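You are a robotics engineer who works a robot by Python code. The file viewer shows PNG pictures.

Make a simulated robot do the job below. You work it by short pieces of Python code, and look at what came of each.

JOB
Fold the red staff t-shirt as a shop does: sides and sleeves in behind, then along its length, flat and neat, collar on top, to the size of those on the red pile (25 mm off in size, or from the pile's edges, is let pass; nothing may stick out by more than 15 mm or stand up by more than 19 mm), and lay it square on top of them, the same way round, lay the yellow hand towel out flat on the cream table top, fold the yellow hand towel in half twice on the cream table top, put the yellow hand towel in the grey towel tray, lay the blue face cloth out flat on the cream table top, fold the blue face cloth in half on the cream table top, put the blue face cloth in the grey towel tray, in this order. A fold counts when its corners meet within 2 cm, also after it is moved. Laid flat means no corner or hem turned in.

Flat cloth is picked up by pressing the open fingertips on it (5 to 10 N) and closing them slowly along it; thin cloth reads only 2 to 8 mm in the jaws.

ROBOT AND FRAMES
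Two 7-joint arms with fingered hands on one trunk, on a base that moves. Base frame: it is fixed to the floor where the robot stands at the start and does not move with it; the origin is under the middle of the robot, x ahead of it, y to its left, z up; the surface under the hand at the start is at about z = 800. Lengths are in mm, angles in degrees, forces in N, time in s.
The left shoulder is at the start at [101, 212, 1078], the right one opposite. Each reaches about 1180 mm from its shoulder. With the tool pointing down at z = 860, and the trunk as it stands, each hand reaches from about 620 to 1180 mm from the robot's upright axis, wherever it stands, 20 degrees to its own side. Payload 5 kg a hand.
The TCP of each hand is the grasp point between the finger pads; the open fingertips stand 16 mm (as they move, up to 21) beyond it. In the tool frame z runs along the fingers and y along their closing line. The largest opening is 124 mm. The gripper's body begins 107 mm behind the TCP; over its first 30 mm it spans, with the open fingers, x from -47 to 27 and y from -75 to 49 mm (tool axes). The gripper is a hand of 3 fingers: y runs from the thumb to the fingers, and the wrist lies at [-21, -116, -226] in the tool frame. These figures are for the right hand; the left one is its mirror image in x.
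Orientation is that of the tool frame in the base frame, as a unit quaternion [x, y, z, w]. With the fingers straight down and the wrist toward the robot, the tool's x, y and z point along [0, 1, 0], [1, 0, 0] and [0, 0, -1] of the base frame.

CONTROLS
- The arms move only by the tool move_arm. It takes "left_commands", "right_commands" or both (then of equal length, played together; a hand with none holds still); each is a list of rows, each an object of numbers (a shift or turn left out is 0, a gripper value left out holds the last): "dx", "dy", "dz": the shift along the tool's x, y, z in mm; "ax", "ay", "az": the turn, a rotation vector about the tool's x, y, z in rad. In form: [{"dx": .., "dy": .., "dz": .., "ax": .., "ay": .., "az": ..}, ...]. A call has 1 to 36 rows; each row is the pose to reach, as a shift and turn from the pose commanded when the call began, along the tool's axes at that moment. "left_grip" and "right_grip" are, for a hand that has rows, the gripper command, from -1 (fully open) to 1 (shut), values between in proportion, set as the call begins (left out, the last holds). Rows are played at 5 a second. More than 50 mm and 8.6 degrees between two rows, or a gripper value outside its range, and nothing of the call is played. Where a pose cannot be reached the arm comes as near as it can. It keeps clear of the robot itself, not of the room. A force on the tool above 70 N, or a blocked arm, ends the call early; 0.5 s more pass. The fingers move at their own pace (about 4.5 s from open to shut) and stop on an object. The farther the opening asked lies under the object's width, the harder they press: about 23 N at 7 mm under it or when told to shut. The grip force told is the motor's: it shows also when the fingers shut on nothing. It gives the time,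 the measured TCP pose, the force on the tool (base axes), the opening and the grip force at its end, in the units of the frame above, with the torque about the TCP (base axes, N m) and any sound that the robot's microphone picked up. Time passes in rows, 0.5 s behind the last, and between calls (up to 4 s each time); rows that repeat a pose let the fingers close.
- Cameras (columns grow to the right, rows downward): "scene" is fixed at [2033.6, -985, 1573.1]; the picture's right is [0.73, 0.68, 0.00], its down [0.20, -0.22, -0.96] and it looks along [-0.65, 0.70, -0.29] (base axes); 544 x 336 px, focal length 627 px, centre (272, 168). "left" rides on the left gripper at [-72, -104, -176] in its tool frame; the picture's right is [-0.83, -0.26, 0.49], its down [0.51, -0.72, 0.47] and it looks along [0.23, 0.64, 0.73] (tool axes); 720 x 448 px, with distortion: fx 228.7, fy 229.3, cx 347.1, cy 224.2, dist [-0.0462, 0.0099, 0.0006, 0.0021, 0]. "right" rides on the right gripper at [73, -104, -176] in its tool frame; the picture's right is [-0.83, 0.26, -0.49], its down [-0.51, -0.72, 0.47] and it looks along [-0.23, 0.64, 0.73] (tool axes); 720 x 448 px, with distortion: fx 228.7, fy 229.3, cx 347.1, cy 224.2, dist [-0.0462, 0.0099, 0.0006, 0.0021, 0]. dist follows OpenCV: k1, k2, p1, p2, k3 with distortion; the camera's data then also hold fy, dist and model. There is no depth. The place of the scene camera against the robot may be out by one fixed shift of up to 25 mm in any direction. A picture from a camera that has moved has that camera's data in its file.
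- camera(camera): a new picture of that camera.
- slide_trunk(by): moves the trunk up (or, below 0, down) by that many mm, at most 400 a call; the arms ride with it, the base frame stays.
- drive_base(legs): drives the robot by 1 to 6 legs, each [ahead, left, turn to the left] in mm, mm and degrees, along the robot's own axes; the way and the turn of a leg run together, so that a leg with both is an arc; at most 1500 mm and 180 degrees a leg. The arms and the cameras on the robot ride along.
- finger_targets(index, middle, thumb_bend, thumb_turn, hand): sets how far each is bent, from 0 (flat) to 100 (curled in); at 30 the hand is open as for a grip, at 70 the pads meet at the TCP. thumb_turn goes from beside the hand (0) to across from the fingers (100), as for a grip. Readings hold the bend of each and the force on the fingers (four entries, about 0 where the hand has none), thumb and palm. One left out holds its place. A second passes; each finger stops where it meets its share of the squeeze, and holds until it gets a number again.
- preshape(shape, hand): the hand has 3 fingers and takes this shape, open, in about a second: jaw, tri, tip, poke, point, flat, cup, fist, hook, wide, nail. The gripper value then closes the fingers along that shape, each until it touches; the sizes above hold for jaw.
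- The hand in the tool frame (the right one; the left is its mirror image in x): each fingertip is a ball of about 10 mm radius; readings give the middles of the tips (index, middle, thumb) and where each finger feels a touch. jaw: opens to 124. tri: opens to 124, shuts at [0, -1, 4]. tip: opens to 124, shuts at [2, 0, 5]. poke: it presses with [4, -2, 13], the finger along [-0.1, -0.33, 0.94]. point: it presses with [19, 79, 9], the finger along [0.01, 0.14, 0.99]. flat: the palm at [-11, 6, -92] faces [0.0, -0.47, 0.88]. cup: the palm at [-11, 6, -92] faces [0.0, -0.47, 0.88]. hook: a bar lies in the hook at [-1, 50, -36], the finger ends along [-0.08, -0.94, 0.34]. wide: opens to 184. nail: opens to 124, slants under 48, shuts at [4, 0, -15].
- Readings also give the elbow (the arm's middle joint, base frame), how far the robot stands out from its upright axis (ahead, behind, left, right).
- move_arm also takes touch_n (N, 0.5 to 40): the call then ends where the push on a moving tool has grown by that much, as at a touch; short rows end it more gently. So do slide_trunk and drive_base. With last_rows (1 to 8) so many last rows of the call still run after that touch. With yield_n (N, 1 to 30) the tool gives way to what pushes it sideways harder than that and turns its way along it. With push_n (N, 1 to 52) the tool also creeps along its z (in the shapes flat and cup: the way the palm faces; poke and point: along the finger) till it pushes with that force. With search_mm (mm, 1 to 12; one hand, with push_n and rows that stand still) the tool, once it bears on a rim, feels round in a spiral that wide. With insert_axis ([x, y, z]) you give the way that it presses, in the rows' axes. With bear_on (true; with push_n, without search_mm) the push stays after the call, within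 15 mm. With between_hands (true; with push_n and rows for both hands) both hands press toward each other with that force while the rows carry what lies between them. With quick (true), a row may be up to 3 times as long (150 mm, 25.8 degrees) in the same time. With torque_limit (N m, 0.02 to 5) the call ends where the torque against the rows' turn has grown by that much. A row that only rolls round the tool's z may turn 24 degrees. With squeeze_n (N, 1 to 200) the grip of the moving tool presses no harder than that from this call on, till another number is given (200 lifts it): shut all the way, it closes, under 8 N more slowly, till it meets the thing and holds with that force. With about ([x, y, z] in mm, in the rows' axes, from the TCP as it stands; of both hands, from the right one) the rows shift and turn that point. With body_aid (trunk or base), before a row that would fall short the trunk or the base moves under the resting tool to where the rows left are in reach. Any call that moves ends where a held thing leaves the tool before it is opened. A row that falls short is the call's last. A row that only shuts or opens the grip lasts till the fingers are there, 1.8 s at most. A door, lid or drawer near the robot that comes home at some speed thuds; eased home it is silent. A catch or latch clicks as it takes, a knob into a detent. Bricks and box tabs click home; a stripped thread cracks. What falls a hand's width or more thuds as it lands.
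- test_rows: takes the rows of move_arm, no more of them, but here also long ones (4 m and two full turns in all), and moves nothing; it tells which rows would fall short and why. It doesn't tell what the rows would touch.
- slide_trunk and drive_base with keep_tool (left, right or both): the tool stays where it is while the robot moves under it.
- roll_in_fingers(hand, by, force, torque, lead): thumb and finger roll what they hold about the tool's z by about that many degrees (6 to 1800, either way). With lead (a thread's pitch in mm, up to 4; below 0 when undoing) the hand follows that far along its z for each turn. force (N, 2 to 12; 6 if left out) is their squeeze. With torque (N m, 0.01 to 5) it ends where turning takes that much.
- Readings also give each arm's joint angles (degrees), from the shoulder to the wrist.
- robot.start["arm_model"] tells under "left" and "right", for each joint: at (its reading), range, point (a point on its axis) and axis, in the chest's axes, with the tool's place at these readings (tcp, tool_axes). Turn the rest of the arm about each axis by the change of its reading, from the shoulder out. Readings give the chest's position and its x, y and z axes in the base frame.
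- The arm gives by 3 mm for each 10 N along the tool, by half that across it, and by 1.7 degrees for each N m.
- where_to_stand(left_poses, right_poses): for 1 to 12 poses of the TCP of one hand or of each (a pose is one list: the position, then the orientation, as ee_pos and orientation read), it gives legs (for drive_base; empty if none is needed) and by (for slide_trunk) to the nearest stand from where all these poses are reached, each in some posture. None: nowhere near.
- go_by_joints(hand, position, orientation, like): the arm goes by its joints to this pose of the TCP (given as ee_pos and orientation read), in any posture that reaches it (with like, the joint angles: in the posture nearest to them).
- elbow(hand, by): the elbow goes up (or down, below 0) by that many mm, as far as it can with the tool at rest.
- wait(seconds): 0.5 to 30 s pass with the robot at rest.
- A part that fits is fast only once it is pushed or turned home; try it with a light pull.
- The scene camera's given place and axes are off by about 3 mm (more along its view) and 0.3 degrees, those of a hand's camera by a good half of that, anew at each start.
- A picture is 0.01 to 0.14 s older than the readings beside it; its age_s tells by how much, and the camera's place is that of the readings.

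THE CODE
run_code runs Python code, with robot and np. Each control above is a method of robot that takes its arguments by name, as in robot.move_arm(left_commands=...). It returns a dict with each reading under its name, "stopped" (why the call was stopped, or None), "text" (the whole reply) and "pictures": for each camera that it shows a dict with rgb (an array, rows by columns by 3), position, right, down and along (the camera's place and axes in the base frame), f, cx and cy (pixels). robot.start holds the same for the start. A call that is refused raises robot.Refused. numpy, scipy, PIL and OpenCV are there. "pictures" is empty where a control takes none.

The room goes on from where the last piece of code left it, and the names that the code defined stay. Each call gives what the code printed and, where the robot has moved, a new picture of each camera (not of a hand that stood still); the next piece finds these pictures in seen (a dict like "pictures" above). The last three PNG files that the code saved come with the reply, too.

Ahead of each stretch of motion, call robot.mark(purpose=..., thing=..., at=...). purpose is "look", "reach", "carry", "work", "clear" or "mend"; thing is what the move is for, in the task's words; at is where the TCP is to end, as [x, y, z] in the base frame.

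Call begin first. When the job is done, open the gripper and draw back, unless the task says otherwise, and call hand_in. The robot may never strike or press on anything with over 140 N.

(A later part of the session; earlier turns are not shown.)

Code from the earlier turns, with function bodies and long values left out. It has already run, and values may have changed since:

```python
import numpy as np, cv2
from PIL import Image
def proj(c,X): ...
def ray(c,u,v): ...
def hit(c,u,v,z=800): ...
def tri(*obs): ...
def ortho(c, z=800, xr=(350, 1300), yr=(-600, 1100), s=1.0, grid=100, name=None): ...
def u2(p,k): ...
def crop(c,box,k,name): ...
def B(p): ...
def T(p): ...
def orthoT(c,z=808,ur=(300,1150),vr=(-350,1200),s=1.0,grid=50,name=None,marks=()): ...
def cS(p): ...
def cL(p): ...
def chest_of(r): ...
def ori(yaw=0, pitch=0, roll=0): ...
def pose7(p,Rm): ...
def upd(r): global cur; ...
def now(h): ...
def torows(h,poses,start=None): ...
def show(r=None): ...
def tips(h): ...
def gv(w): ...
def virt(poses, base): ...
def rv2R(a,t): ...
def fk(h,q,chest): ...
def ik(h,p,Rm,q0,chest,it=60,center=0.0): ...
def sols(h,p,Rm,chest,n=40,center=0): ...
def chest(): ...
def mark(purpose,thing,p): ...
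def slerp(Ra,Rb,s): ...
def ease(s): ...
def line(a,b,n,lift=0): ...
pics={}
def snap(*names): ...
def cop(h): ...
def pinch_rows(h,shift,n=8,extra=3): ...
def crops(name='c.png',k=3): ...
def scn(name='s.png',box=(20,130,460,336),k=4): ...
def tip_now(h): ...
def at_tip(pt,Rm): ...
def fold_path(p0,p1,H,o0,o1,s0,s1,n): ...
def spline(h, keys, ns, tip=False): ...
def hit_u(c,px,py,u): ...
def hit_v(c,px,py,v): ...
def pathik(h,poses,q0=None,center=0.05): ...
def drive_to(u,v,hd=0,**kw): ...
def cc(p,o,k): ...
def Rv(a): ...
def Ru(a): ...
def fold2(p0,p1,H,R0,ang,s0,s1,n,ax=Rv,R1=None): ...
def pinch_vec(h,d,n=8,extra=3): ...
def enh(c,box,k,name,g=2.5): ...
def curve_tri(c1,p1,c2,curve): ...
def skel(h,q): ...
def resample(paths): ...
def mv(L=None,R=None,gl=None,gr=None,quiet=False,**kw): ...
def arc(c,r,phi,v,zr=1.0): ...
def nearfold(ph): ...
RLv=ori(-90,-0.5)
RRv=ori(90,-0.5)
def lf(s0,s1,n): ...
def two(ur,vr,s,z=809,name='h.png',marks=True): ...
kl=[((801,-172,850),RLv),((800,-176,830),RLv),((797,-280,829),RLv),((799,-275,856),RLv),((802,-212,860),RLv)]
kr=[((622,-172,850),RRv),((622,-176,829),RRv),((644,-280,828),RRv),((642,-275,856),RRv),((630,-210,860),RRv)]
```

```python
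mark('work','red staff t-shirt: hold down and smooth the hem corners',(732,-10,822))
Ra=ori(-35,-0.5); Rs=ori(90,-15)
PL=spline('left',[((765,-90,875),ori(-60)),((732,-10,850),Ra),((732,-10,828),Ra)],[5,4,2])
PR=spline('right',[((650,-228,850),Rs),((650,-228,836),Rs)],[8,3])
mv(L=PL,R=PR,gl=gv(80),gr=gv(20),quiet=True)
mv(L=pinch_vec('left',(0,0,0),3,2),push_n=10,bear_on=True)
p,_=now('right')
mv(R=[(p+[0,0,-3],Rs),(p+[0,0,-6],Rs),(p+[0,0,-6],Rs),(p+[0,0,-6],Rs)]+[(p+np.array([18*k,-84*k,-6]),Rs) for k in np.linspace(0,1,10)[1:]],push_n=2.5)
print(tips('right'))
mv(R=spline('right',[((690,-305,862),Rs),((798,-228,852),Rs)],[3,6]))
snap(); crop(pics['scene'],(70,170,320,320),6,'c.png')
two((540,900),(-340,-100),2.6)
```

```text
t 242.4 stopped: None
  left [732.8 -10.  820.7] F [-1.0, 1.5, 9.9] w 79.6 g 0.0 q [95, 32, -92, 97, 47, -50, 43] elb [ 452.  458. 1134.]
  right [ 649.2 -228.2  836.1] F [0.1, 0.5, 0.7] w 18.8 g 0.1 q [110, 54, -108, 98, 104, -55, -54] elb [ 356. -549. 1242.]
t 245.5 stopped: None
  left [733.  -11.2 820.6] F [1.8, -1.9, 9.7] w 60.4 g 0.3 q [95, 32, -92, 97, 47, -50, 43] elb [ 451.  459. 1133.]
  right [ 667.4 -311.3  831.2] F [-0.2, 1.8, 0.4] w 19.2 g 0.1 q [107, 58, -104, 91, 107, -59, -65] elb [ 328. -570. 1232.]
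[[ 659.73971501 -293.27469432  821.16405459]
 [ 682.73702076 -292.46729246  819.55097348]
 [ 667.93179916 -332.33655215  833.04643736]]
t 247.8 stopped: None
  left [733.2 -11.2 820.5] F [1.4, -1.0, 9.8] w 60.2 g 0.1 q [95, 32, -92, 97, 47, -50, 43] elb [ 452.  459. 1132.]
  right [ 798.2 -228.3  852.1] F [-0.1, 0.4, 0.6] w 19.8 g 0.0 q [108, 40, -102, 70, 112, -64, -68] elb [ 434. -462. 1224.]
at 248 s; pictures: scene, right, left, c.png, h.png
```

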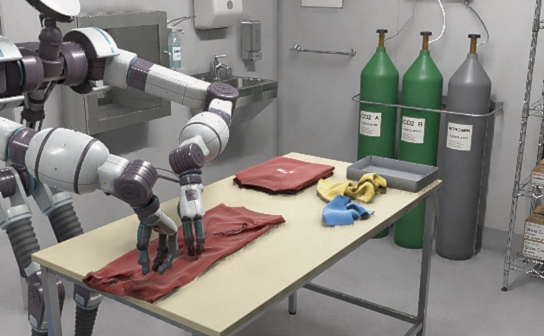

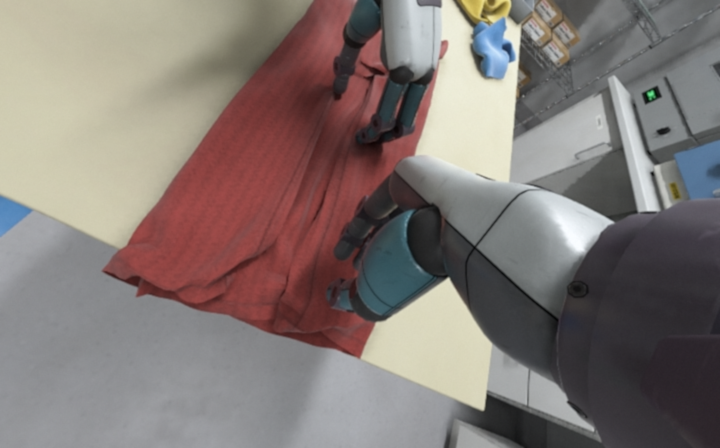

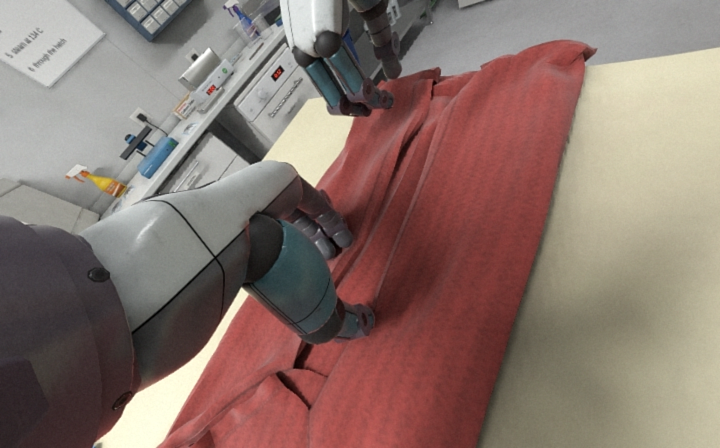

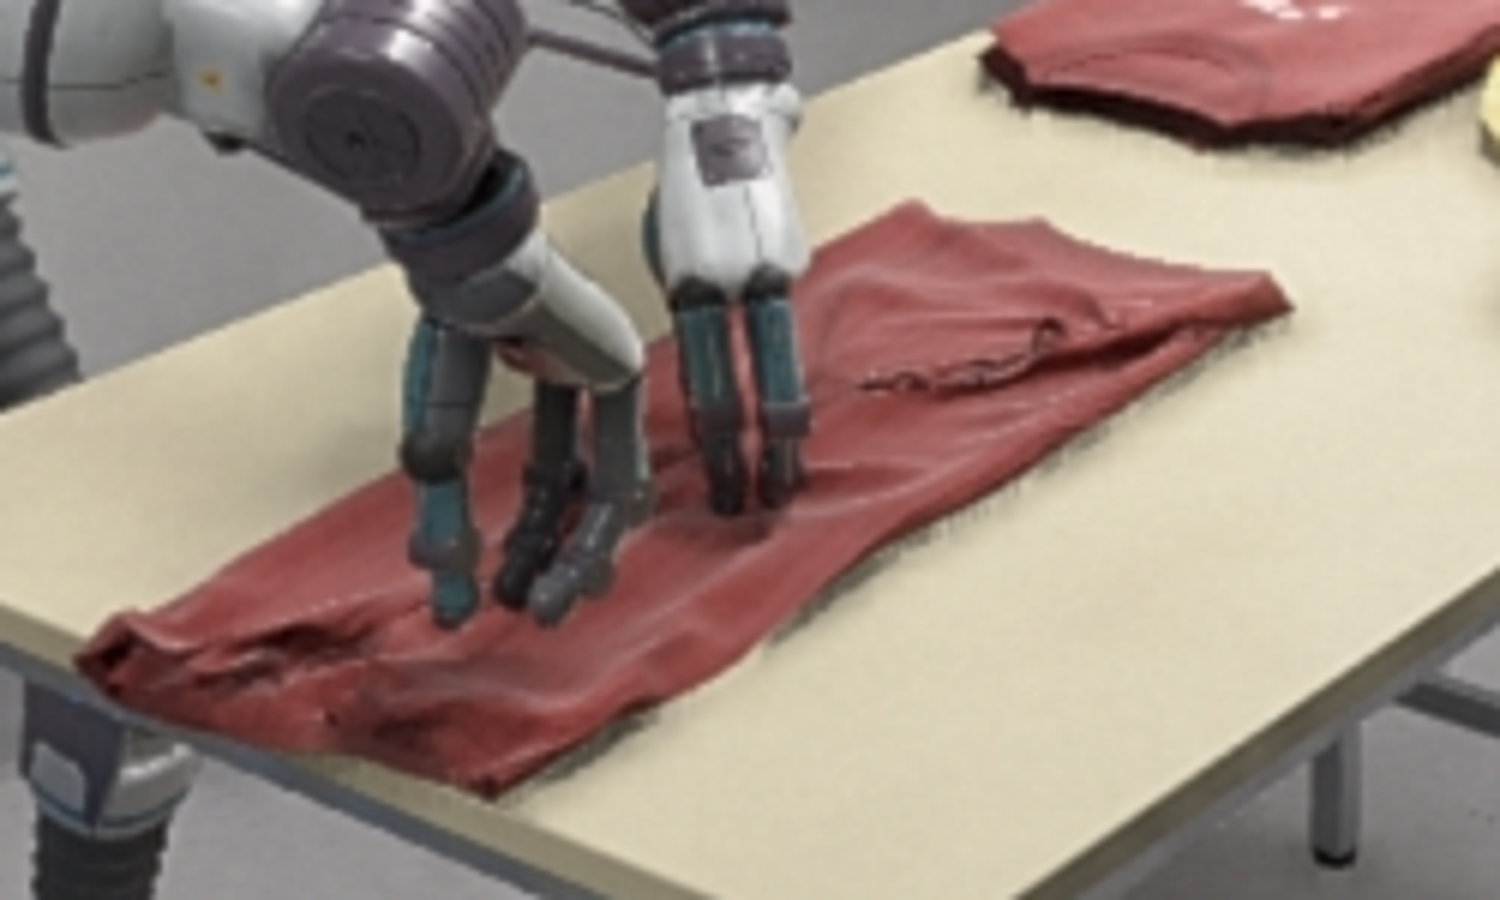

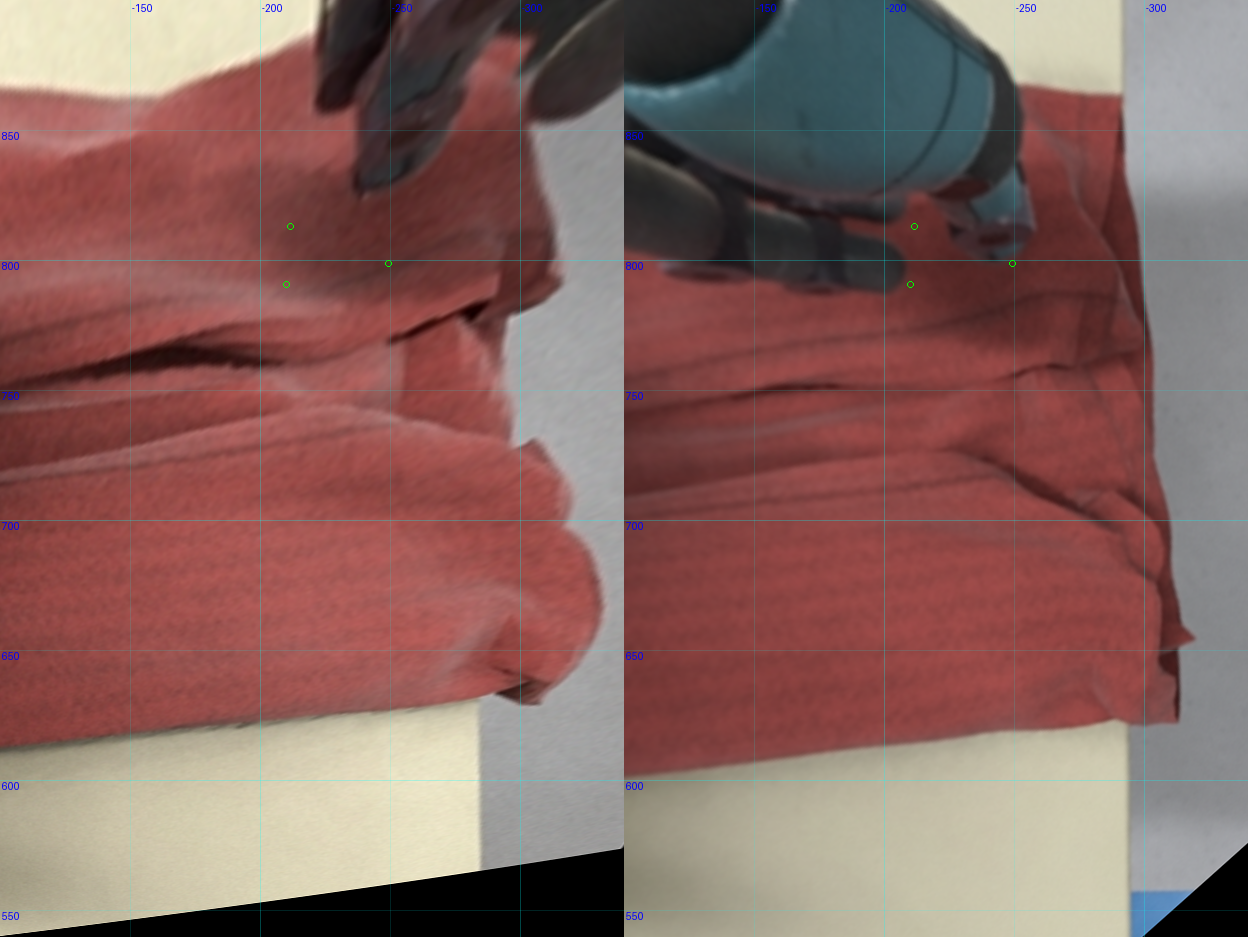

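```python
mv(R=spline('right',[((800,-226,830),Rs),((800,-240,828),Rs),((798,-318,827),Rs),((790,-315,865),Rs)],[3,2,7,3]))
p,Rm=now('left')
mv(L=[(p+[0,0,1.5],Rm),(p+[0,0,2.5],Rm),(p+[0,0,3],Rm),(p+[0,0,3.5],Rm),(p+[0,0,4.5],Rm)],gl=gv(84))
snap(); crop(pics['scene'],(70,170,320,320),6,'c.png')
two((540,900),(-340,60),1.8)
```

```text
t 251.4 stopped: None
  left [733.3 -11.3 820.5] F [1.1, -0.7, 10.1] w 60.2 g 0.9 q [95, 32, -92, 97, 47, -50, 43] elb [ 451.  458. 1134.]
  right [ 789.6 -314.8  864.9] F [0.3, 0.2, 0.6] w 19.8 g 0.0 q [108, 45, -100, 68, 114, -67, -75] elb [ 405. -501. 1228.]
t 252.8 stopped: None
  left [732.3 -10.2 821. ] F [0.6, -0.4, 4.1] w 74.9 g 7.5 q [95, 32, -92, 97, 48, -51, 43] elb [ 452.  458. 1135.]
  right [ 790.1 -314.9  865. ] F [0.0, 0.3, 0.7] w 19.8 g 0.0 q [108, 45, -100, 68, 114, -67, -75] elb [ 404. -501. 1229.]
at 253 s; pictures: scene, right, left, c.png, h.png
```

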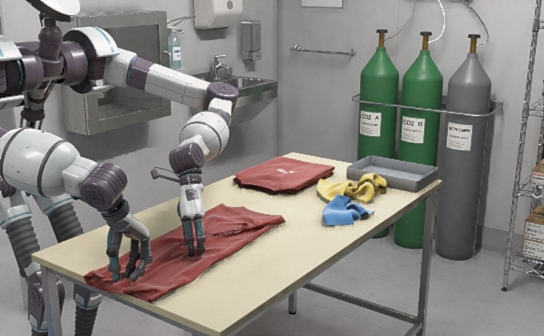

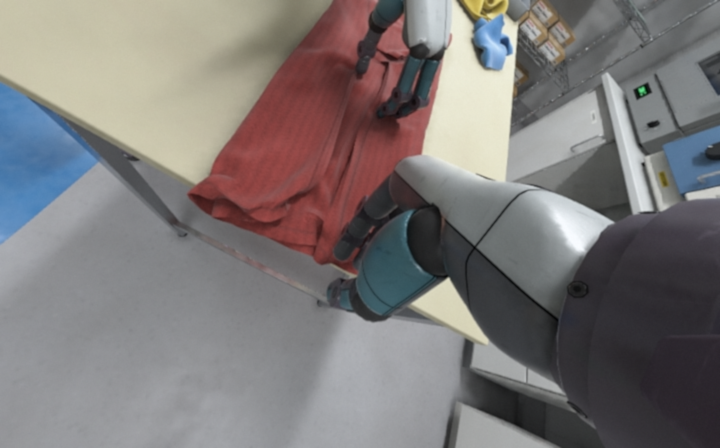

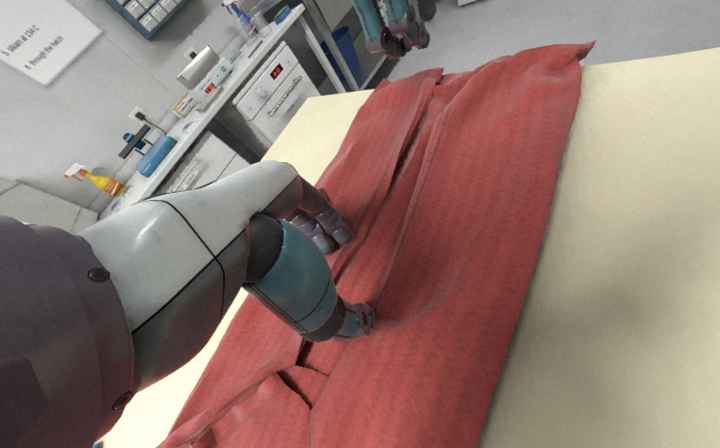

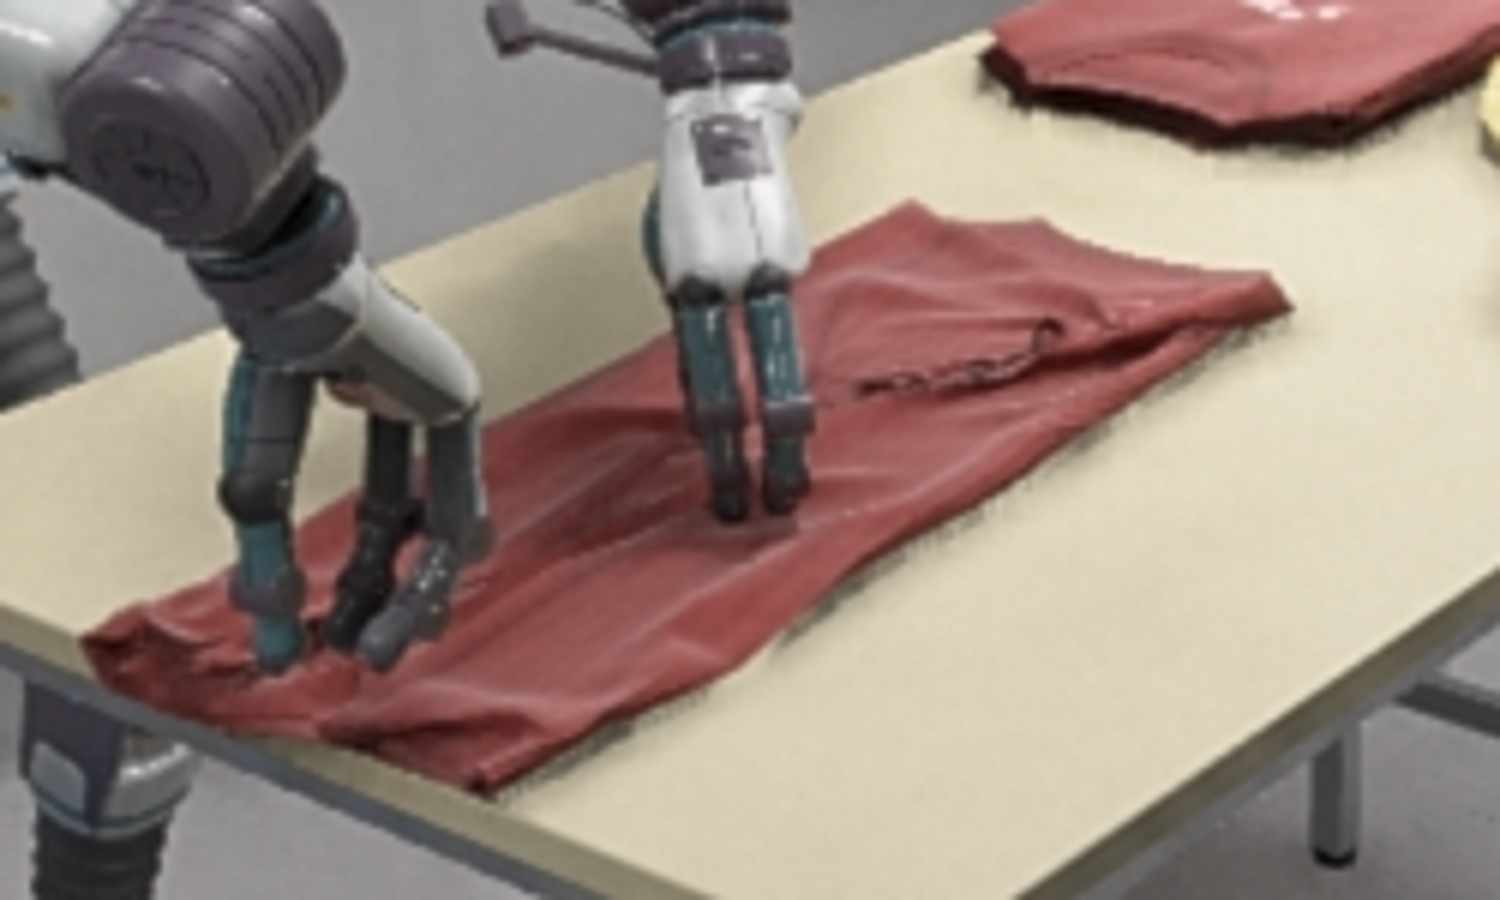

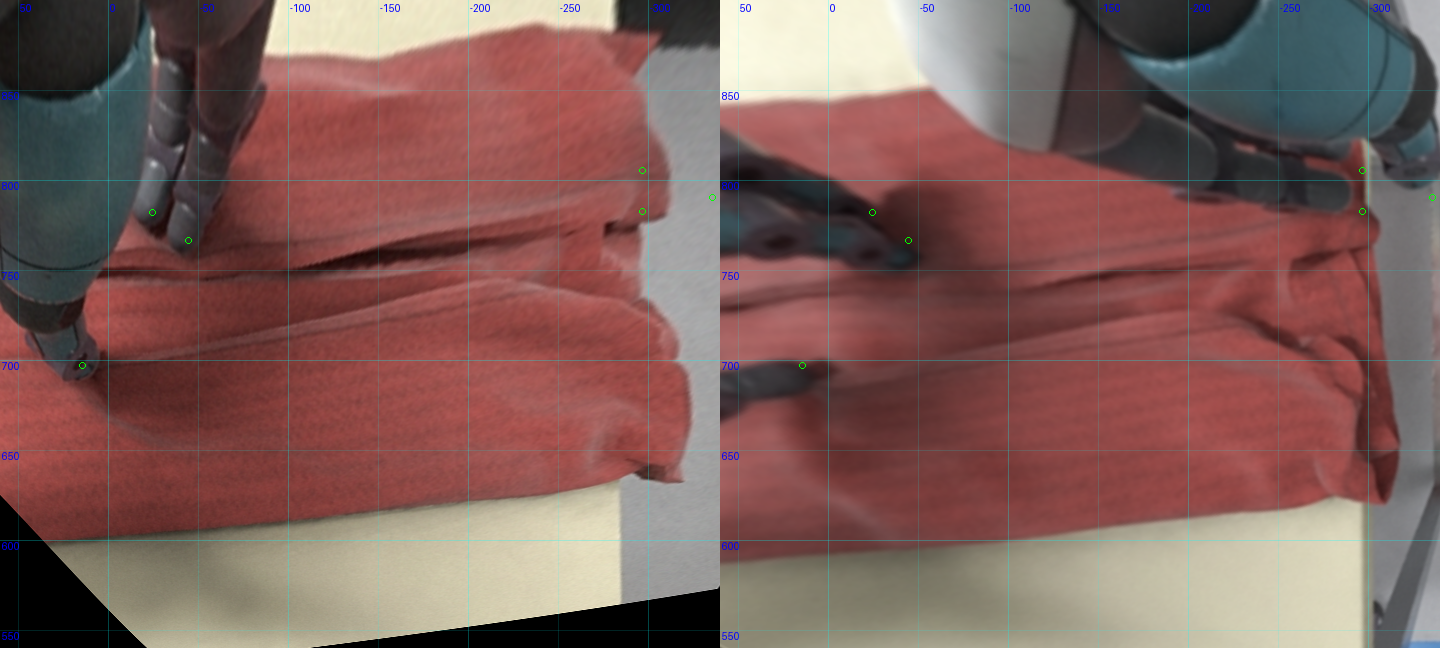

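```python
RLs=ori(-90,-45); RRs=ori(90,45)
base=(100,-100,0)
Lp=[((825,-283,890),ori(-90,-20)),((825,-322,793),RLs),((825,-300,814),RLs),((815,-200,1000),ori(-90,-20)),((810,10,1100),ori(-90,10)),((800,220,980),ori(-90,30)),((795,310,835),ori(-90,40))]
Rp=[((660,-358,900),ori(90,25)),((655,-322,793),RRs),((655,-300,814),RRs),((645,-200,1000),ori(90,20)),((635,10,1100),ori(90,-10)),((625,220,980),ori(90,-30)),((620,310,835),ori(90,-40))]
t=robot.test_rows(left_commands=torows('left',virt(Lp,base)),right_commands=torows('right',virt(Rp,base))); print(t['text'])
for x,y in zip(pathik('left',virt(Lp,base)),pathik('right',virt(Rp,base))): print(x,y)
print(robot.start['arm_model']['left']['range'])
crop(pics['scene'],(0,100,200,336),4,'a.png')
sc=pics['scene']
for P_ in [(-15,33,0),(370,-288,802),(100,-100,800)]: print(P_,proj(sc,B(P_)))
```

```text
right hand would fall short: row 7 (row 7: joint 2 at its end (1 is at the shoulder); short by 31.0 mm and 2.0 degrees; no clear posture reaches the last pose from here; it does with the base 71.0 mm ahead and 71.0 to the left and the trunk moved by -300.0; with body_aid the robot looks for a place from which the rows are in reach)
left fingertips at the last pose, as now bent (base frame): [[617.0, 488.0, 857.0], [639.0, 493.0, 856.0], [615.0, 553.0, 805.0]]
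right fingertips at the last pose, as now bent (base frame): [[437.0, 512.0, 816.0], [459.0, 514.0, 815.0], [448.0, 482.0, 843.0]]
([105, 7, -94, 73, 91, -67, -26], np.float64(0.0), [521.0, 265.0, 1201.0]) ([84, 73, -81, 106, 143, -53, -90], np.float64(0.0), [198.0, -631.0, 1192.0])
([99, -15, -101, 42, 82, -82, -30], np.float64(0.0), [484.0, 79.0, 1154.0]) ([54, 61, -59, 90, 156, -62, -112], np.float64(0.0), [192.0, -587.0, 1059.0])
([100, -11, -98, 49, 79, -84, -28], np.float64(0.0), [496.0, 115.0, 1159.0]) ([47, 58, -47, 94, 147, -61, -104], np.float64(0.0), [174.0, -576.0, 1030.0])
([107, 18, -83, 85, 90, -79, -24], np.float64(0.0), [511.0, 352.0, 1222.0]) ([77, 61, -59, 121, 113, -52, -48], np.float64(0.0), [263.0, -588.0, 1132.0])
([97, 47, -63, 96, 113, -72, -46], np.float64(0.0), [387.0, 568.0, 1189.0]) ([107, 25, -74, 115, 91, -77, -2], np.float64(0.0), [491.0, -359.0, 1232.0])
([73, 58, -47, 80, 135, -79, -83], np.float64(0.0), [270.0, 633.0, 1113.0]) ([109, -9, -90, 84, 85, -83, 2], np.float64(0.0), [513.0, -78.0, 1234.0])
([64, 49, -39, 52, 136, -95, -103], np.float64(0.0), [282.0, 586.0, 1038.0]) ([100, -23, -101, 60, 82, -81, -2], np.float64(36.7), [440.0, 35.0, 1108.0])
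[[-66.0, 170.0], [-23.0, 147.0], [-147.0, 147.0], [2.0, 144.0], [-164.0, 164.0], [-115.0, 115.0], [-172.0, 172.0]]
(-15, 33, 0) [ 70.112263   385.64011746]
(370, -288, 802) [ 35.15281517 254.00413559]
(100, -100, 800) [ 36.11235981 215.23327485]
at 256 s; pictures: scene, left, a.png
```

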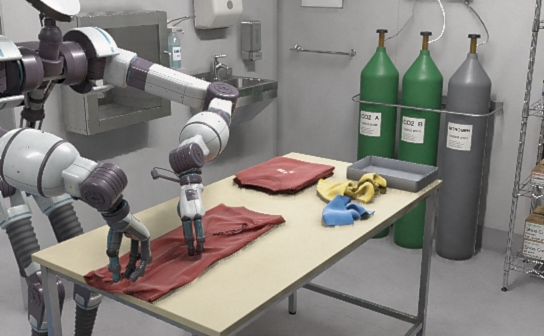

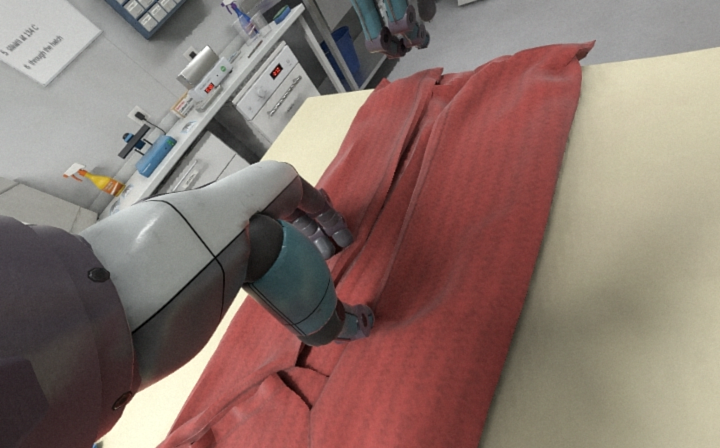

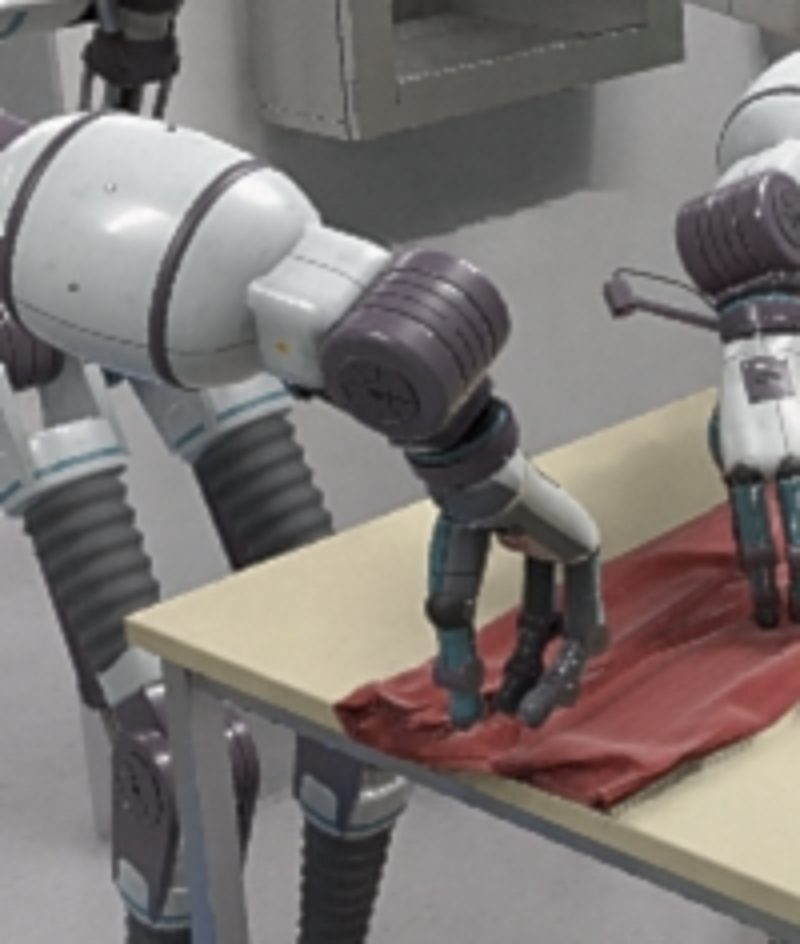

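```python
orthoT(pics['scene'],809,(500,950),(-350,450),1.7,name='o.png')
Lp[-1]=((790,295,835),ori(-90,40)); Rp[-1]=((620,295,835),ori(90,-40))
for base in [(100,-70,0),(100,-50,0),(120,-50,0),(80,-60,0),(120,-30,0)]:
    a=pathik('left',virt(Lp,base)); b=pathik('right',virt(Rp,base))
    print(base,'L',a[1][:2],a[-1][:2],'R',b[1][:2],b[-1][:2])
```

```text
(100, -70, 0) L ([98, -21, -101, 33, 81, -82, -33], np.float64(0.0)) ([60, 49, -37, 60, 135, -90, -100], np.float64(0.0)) R ([53, 62, -58, 88, 157, -65, -113], np.float64(0.0)) ([99, -21, -98, 63, 78, -85, -4], np.float64(0.0))
(100, -50, 0) L ([95, -23, -90, 30, 70, -84, -35], np.float64(4.9)) ([57, 47, -31, 63, 131, -89, -97], np.float64(0.0)) R ([53, 63, -57, 87, 157, -67, -113], np.float64(0.0)) ([99, -18, -98, 67, 78, -85, -2], np.float64(0.0))
(120, -50, 0) L ([98, -22, -101, 35, 81, -82, -30], np.float64(0.0)) ([56, 51, -36, 67, 136, -86, -98], np.float64(0.0)) R ([50, 64, -56, 89, 157, -66, -114], np.float64(0.0)) ([98, -18, -98, 70, 77, -85, 0], np.float64(0.0))
(80, -60, 0) L ([95, -23, -90, 27, 70, -83, -37], np.float64(8.7)) ([61, 45, -32, 57, 130, -92, -98], np.float64(0.0)) R ([55, 61, -58, 85, 156, -67, -112], np.float64(0.0)) ([99, -20, -98, 62, 78, -84, -6], np.float64(0.0))
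(120, -30, 0) L ([94, -23, -90, 33, 69, -85, -31], np.float64(7.1)) ([53, 48, -30, 69, 131, -86, -95], np.float64(0.0)) R ([49, 65, -55, 88, 158, -68, -115], np.float64(0.0)) ([98, -15, -98, 74, 77, -85, 1], np.float64(0.0))
at 256 s; pictures: o.png
```

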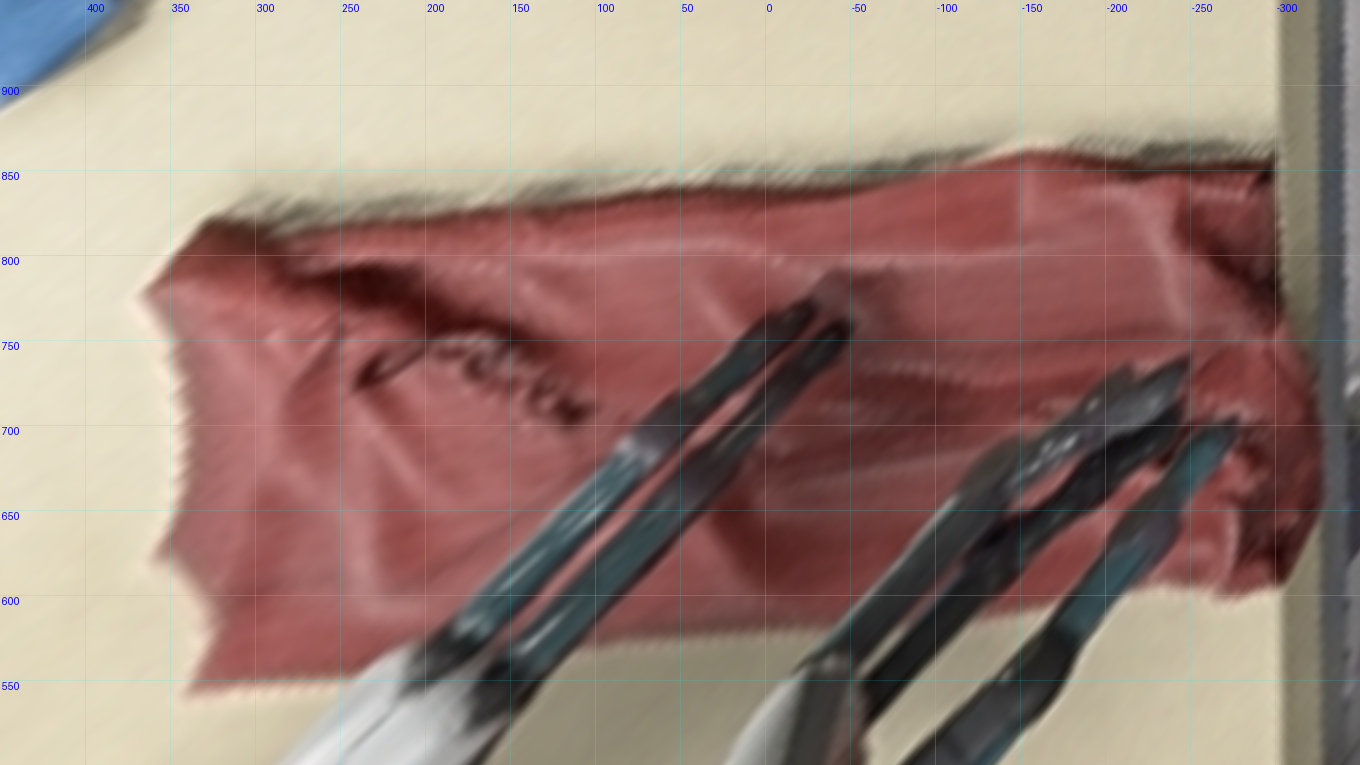

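```python
mark('reach','red staff t-shirt: hem at the table end',(825,-322,795))
PL=spline('left',[((732,-14,855),Ra),((712,-200,895),ori(-90,-25))],[3,10])
PR=spline('right',[((700,-300,885),ori(90,0)),((542,-245,890),ori(90,25))],[5,8])
mv(L=PL,R=PR,gl=gv(60),gr=gv(60))
drive_to(100,-80)
snap(); crop(pics['scene'],(0,130,320,336),5,'c.png')
two((540,900),(-380,-100),2.4)
```

```text
t 257.4 stopped: stopped in row 4 (left hand): the held thing left the tool; the commanded pose is now the measured one
  left [731.5 -16.9 856. ] F [-0.2, -0.4, -0.4] w 59.9 g 0.1 q [97, 31, -91, 98, 51, -53, 42] elb [ 458.  457. 1151.]
  right [ 736.2 -307.4  880.4] F [-0.3, 0.2, 0.6] w 57.0 g 0.0 q [106, 54, -98, 78, 119, -65, -75] elb [ 356. -548. 1228.]
!! stopped in row 4 (left hand): the held thing left the tool; the commanded pose is now the measured one []
t 259.6 stopped: None
  left [ 845.3 -129.2  856.2] F [-0.1, -0.3, -0.3] w 60.0 g 0.0 q [97, 31, -91, 98, 51, -53, 42] elb [ 572.  345. 1151.]
  right [ 849.8 -419.9  881. ] F [-0.1, 0.2, 0.5] w 59.5 g 0.1 q [106, 54, -98, 78, 119, -65, -76] elb [ 469. -661. 1228.]
base [ 98. -85.   0.] -0.10000000000000053
at 260 s; pictures: scene, right, left, c.png, h.png
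```

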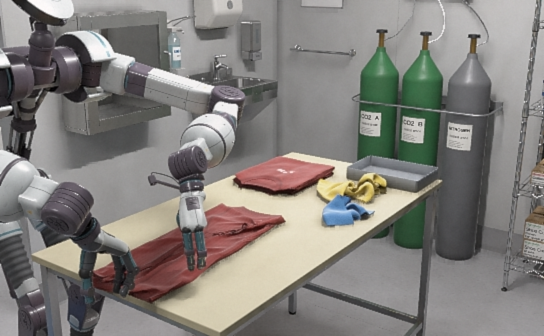

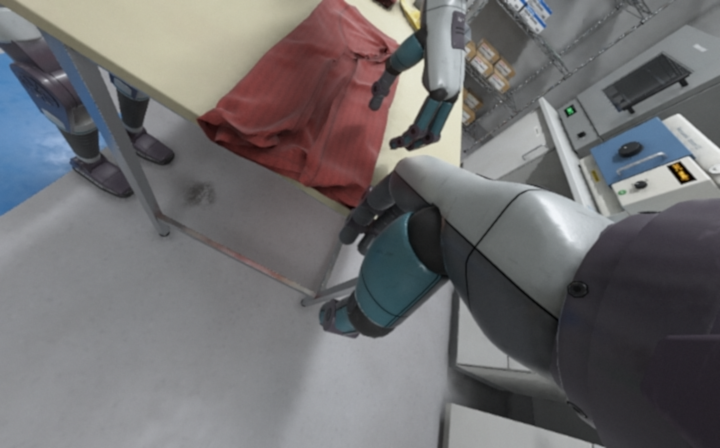

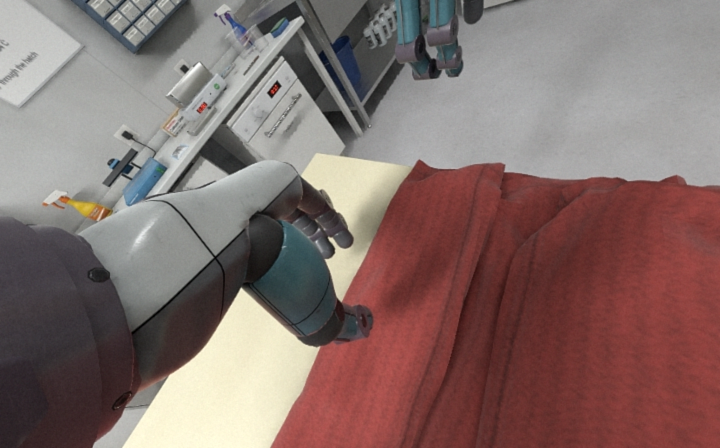

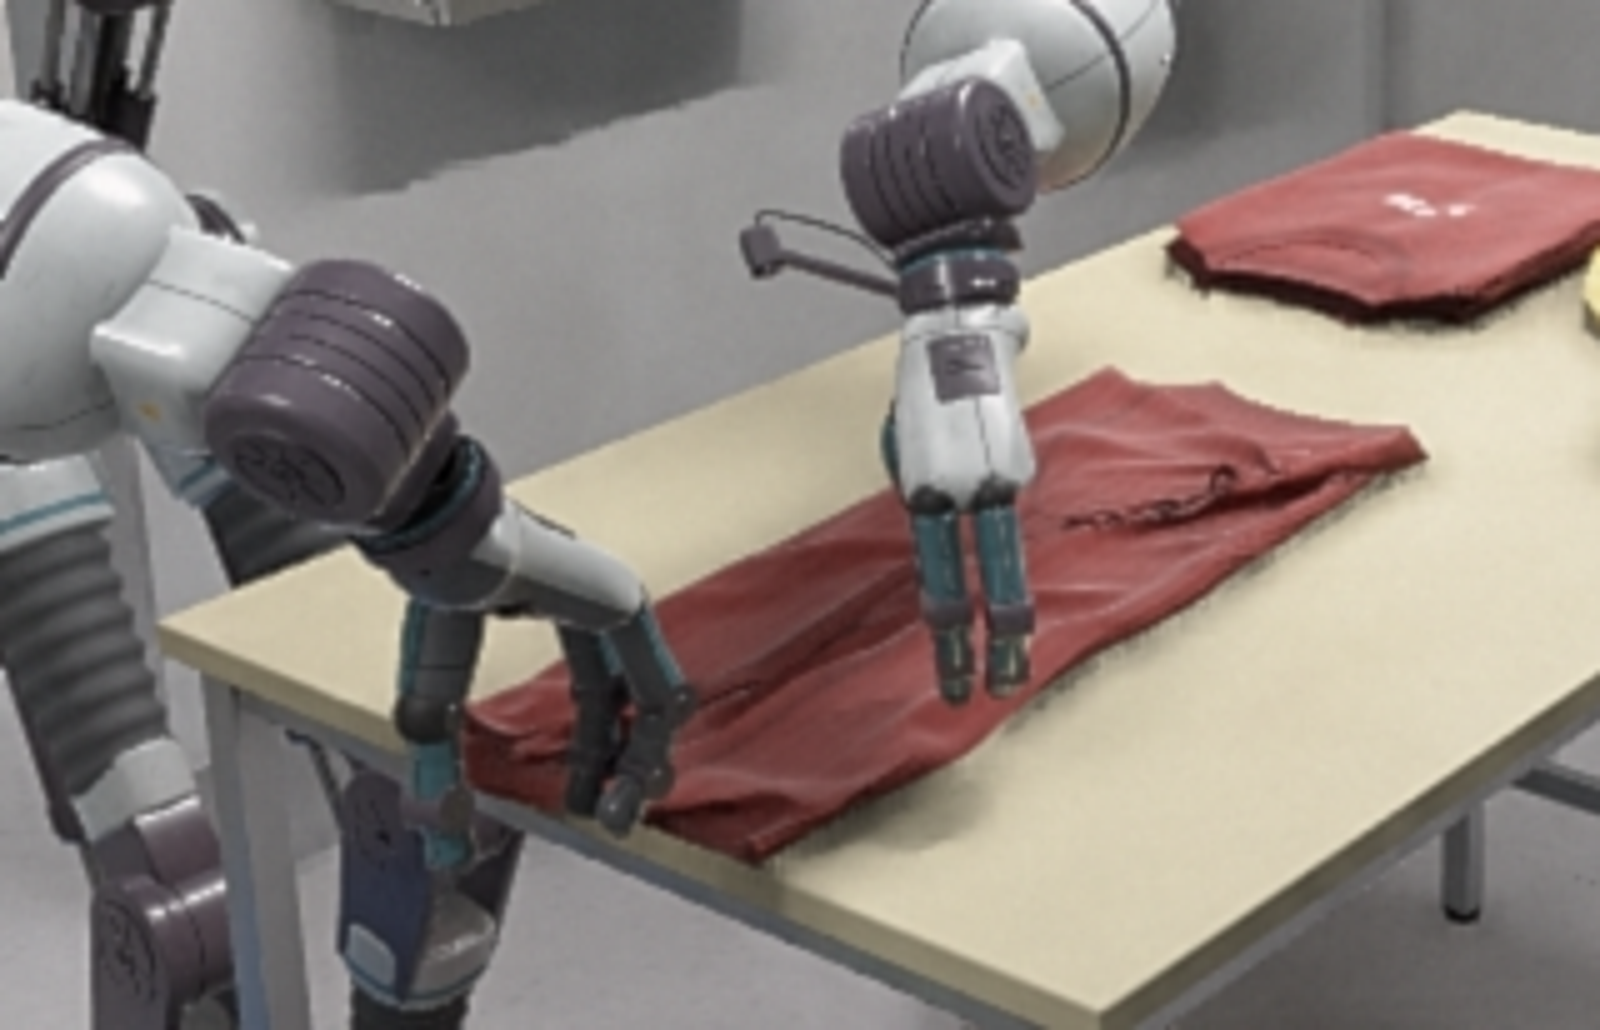

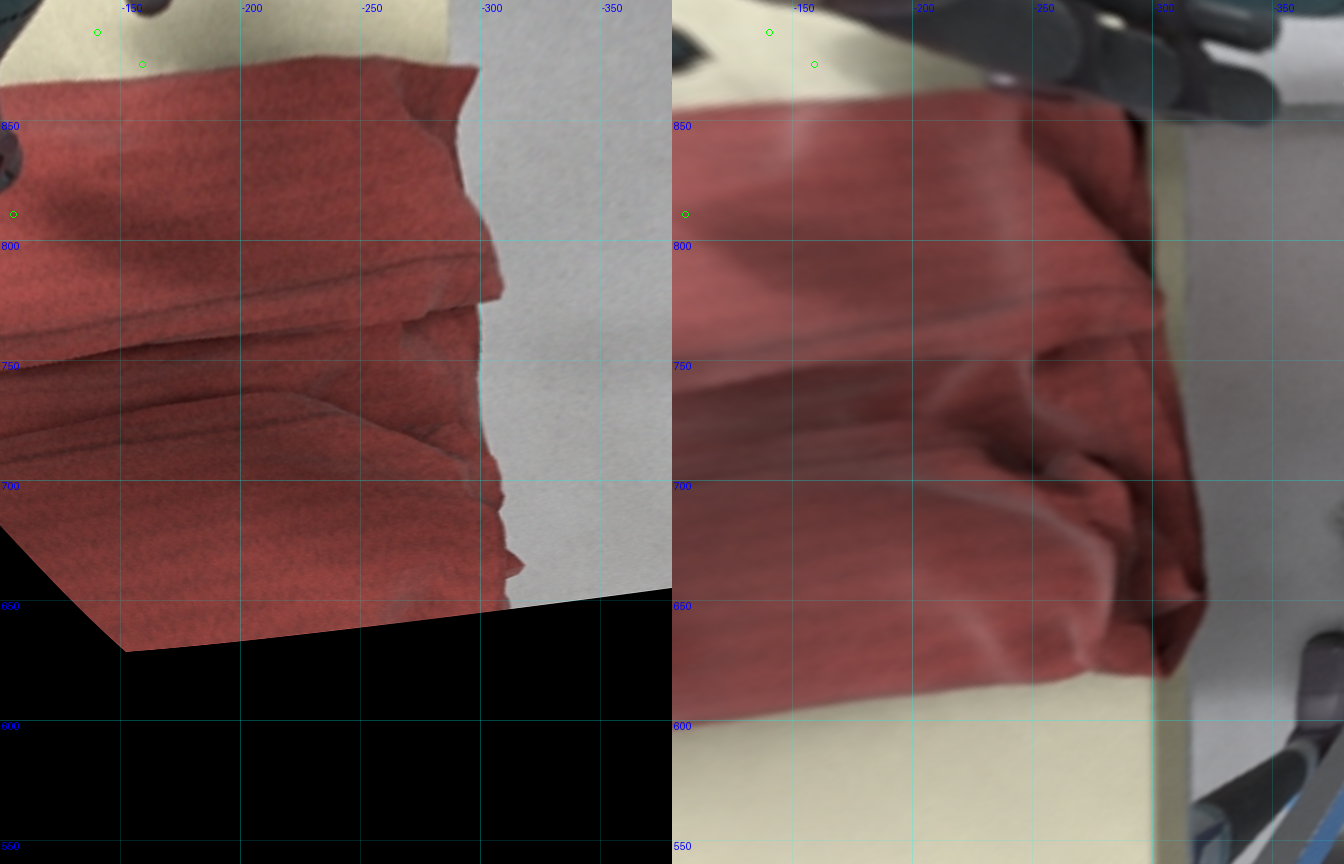

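```python
def mv2(**kw):
    r=mv(**kw)
    if r['stopped']: raise RuntimeError('stopped: '+r['stopped'])
    return r
kl=[((835,-240,890),ori(-75,-18)),((826,-330,865),ori(-90,-40)),((826,-330,820),RLs),((826,-292,814),RLs)]
kr=[((720,-410,870),ori(90,25)),((660,-385,840),RRs),((657,-345,816),RRs),((657,-303,814),RRs)]
PL=spline('left',kl,[7,5,3,3]); PR=spline('right',kr,[7,5,3,3])
t=robot.test_rows(left_commands=torows('left',PL),right_commands=torows('right',PR)); print(t['text'])
if 'every row' in t['text']:
    mv2(L=PL,R=PR)
    snap(); crop(pics['scene'],(40,200,240,336),7,'c.png'); crops('a.png'); print(tips('left'),tips('right'))
```

```text
every row is in reach
left fingertips at the last pose, as now bent (base frame): [[851.0, -212.0, 782.0], [874.0, -210.0, 783.0], [852.0, -155.0, 841.0]]
right fingertips at the last pose, as now bent (base frame): [[677.0, -189.0, 838.0], [701.0, -185.0, 838.0], [693.0, -244.0, 782.0]]
t 263.9 stopped: None
  left [ 825.4 -292.2  814.1] F [1.0, -0.1, 0.5] w 60.0 g 0.1 q [98, -12, -94, 46, 75, -86, -29] elb [ 602.  -13. 1147.]
  right [ 656.8 -303.7  813. ] F [-0.2, 0.6, 0.0] w 59.7 g 0.0 q [48, 59, -48, 92, 149, -64, -105] elb [ 288. -694. 1040.]
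[[ 816.66049208 -317.21282141  781.95962104]
 [ 839.95904114 -317.93988939  782.84786869]
 [ 824.74224769 -260.38713295  841.19192943]] [[ 647.89831448 -271.91557076  837.62329261]
 [ 672.197645   -272.17488881  837.38815282]
 [ 656.73276471 -329.58966155  781.00658359]]
at 264 s; pictures: scene, right, left, c.png, a.png
```

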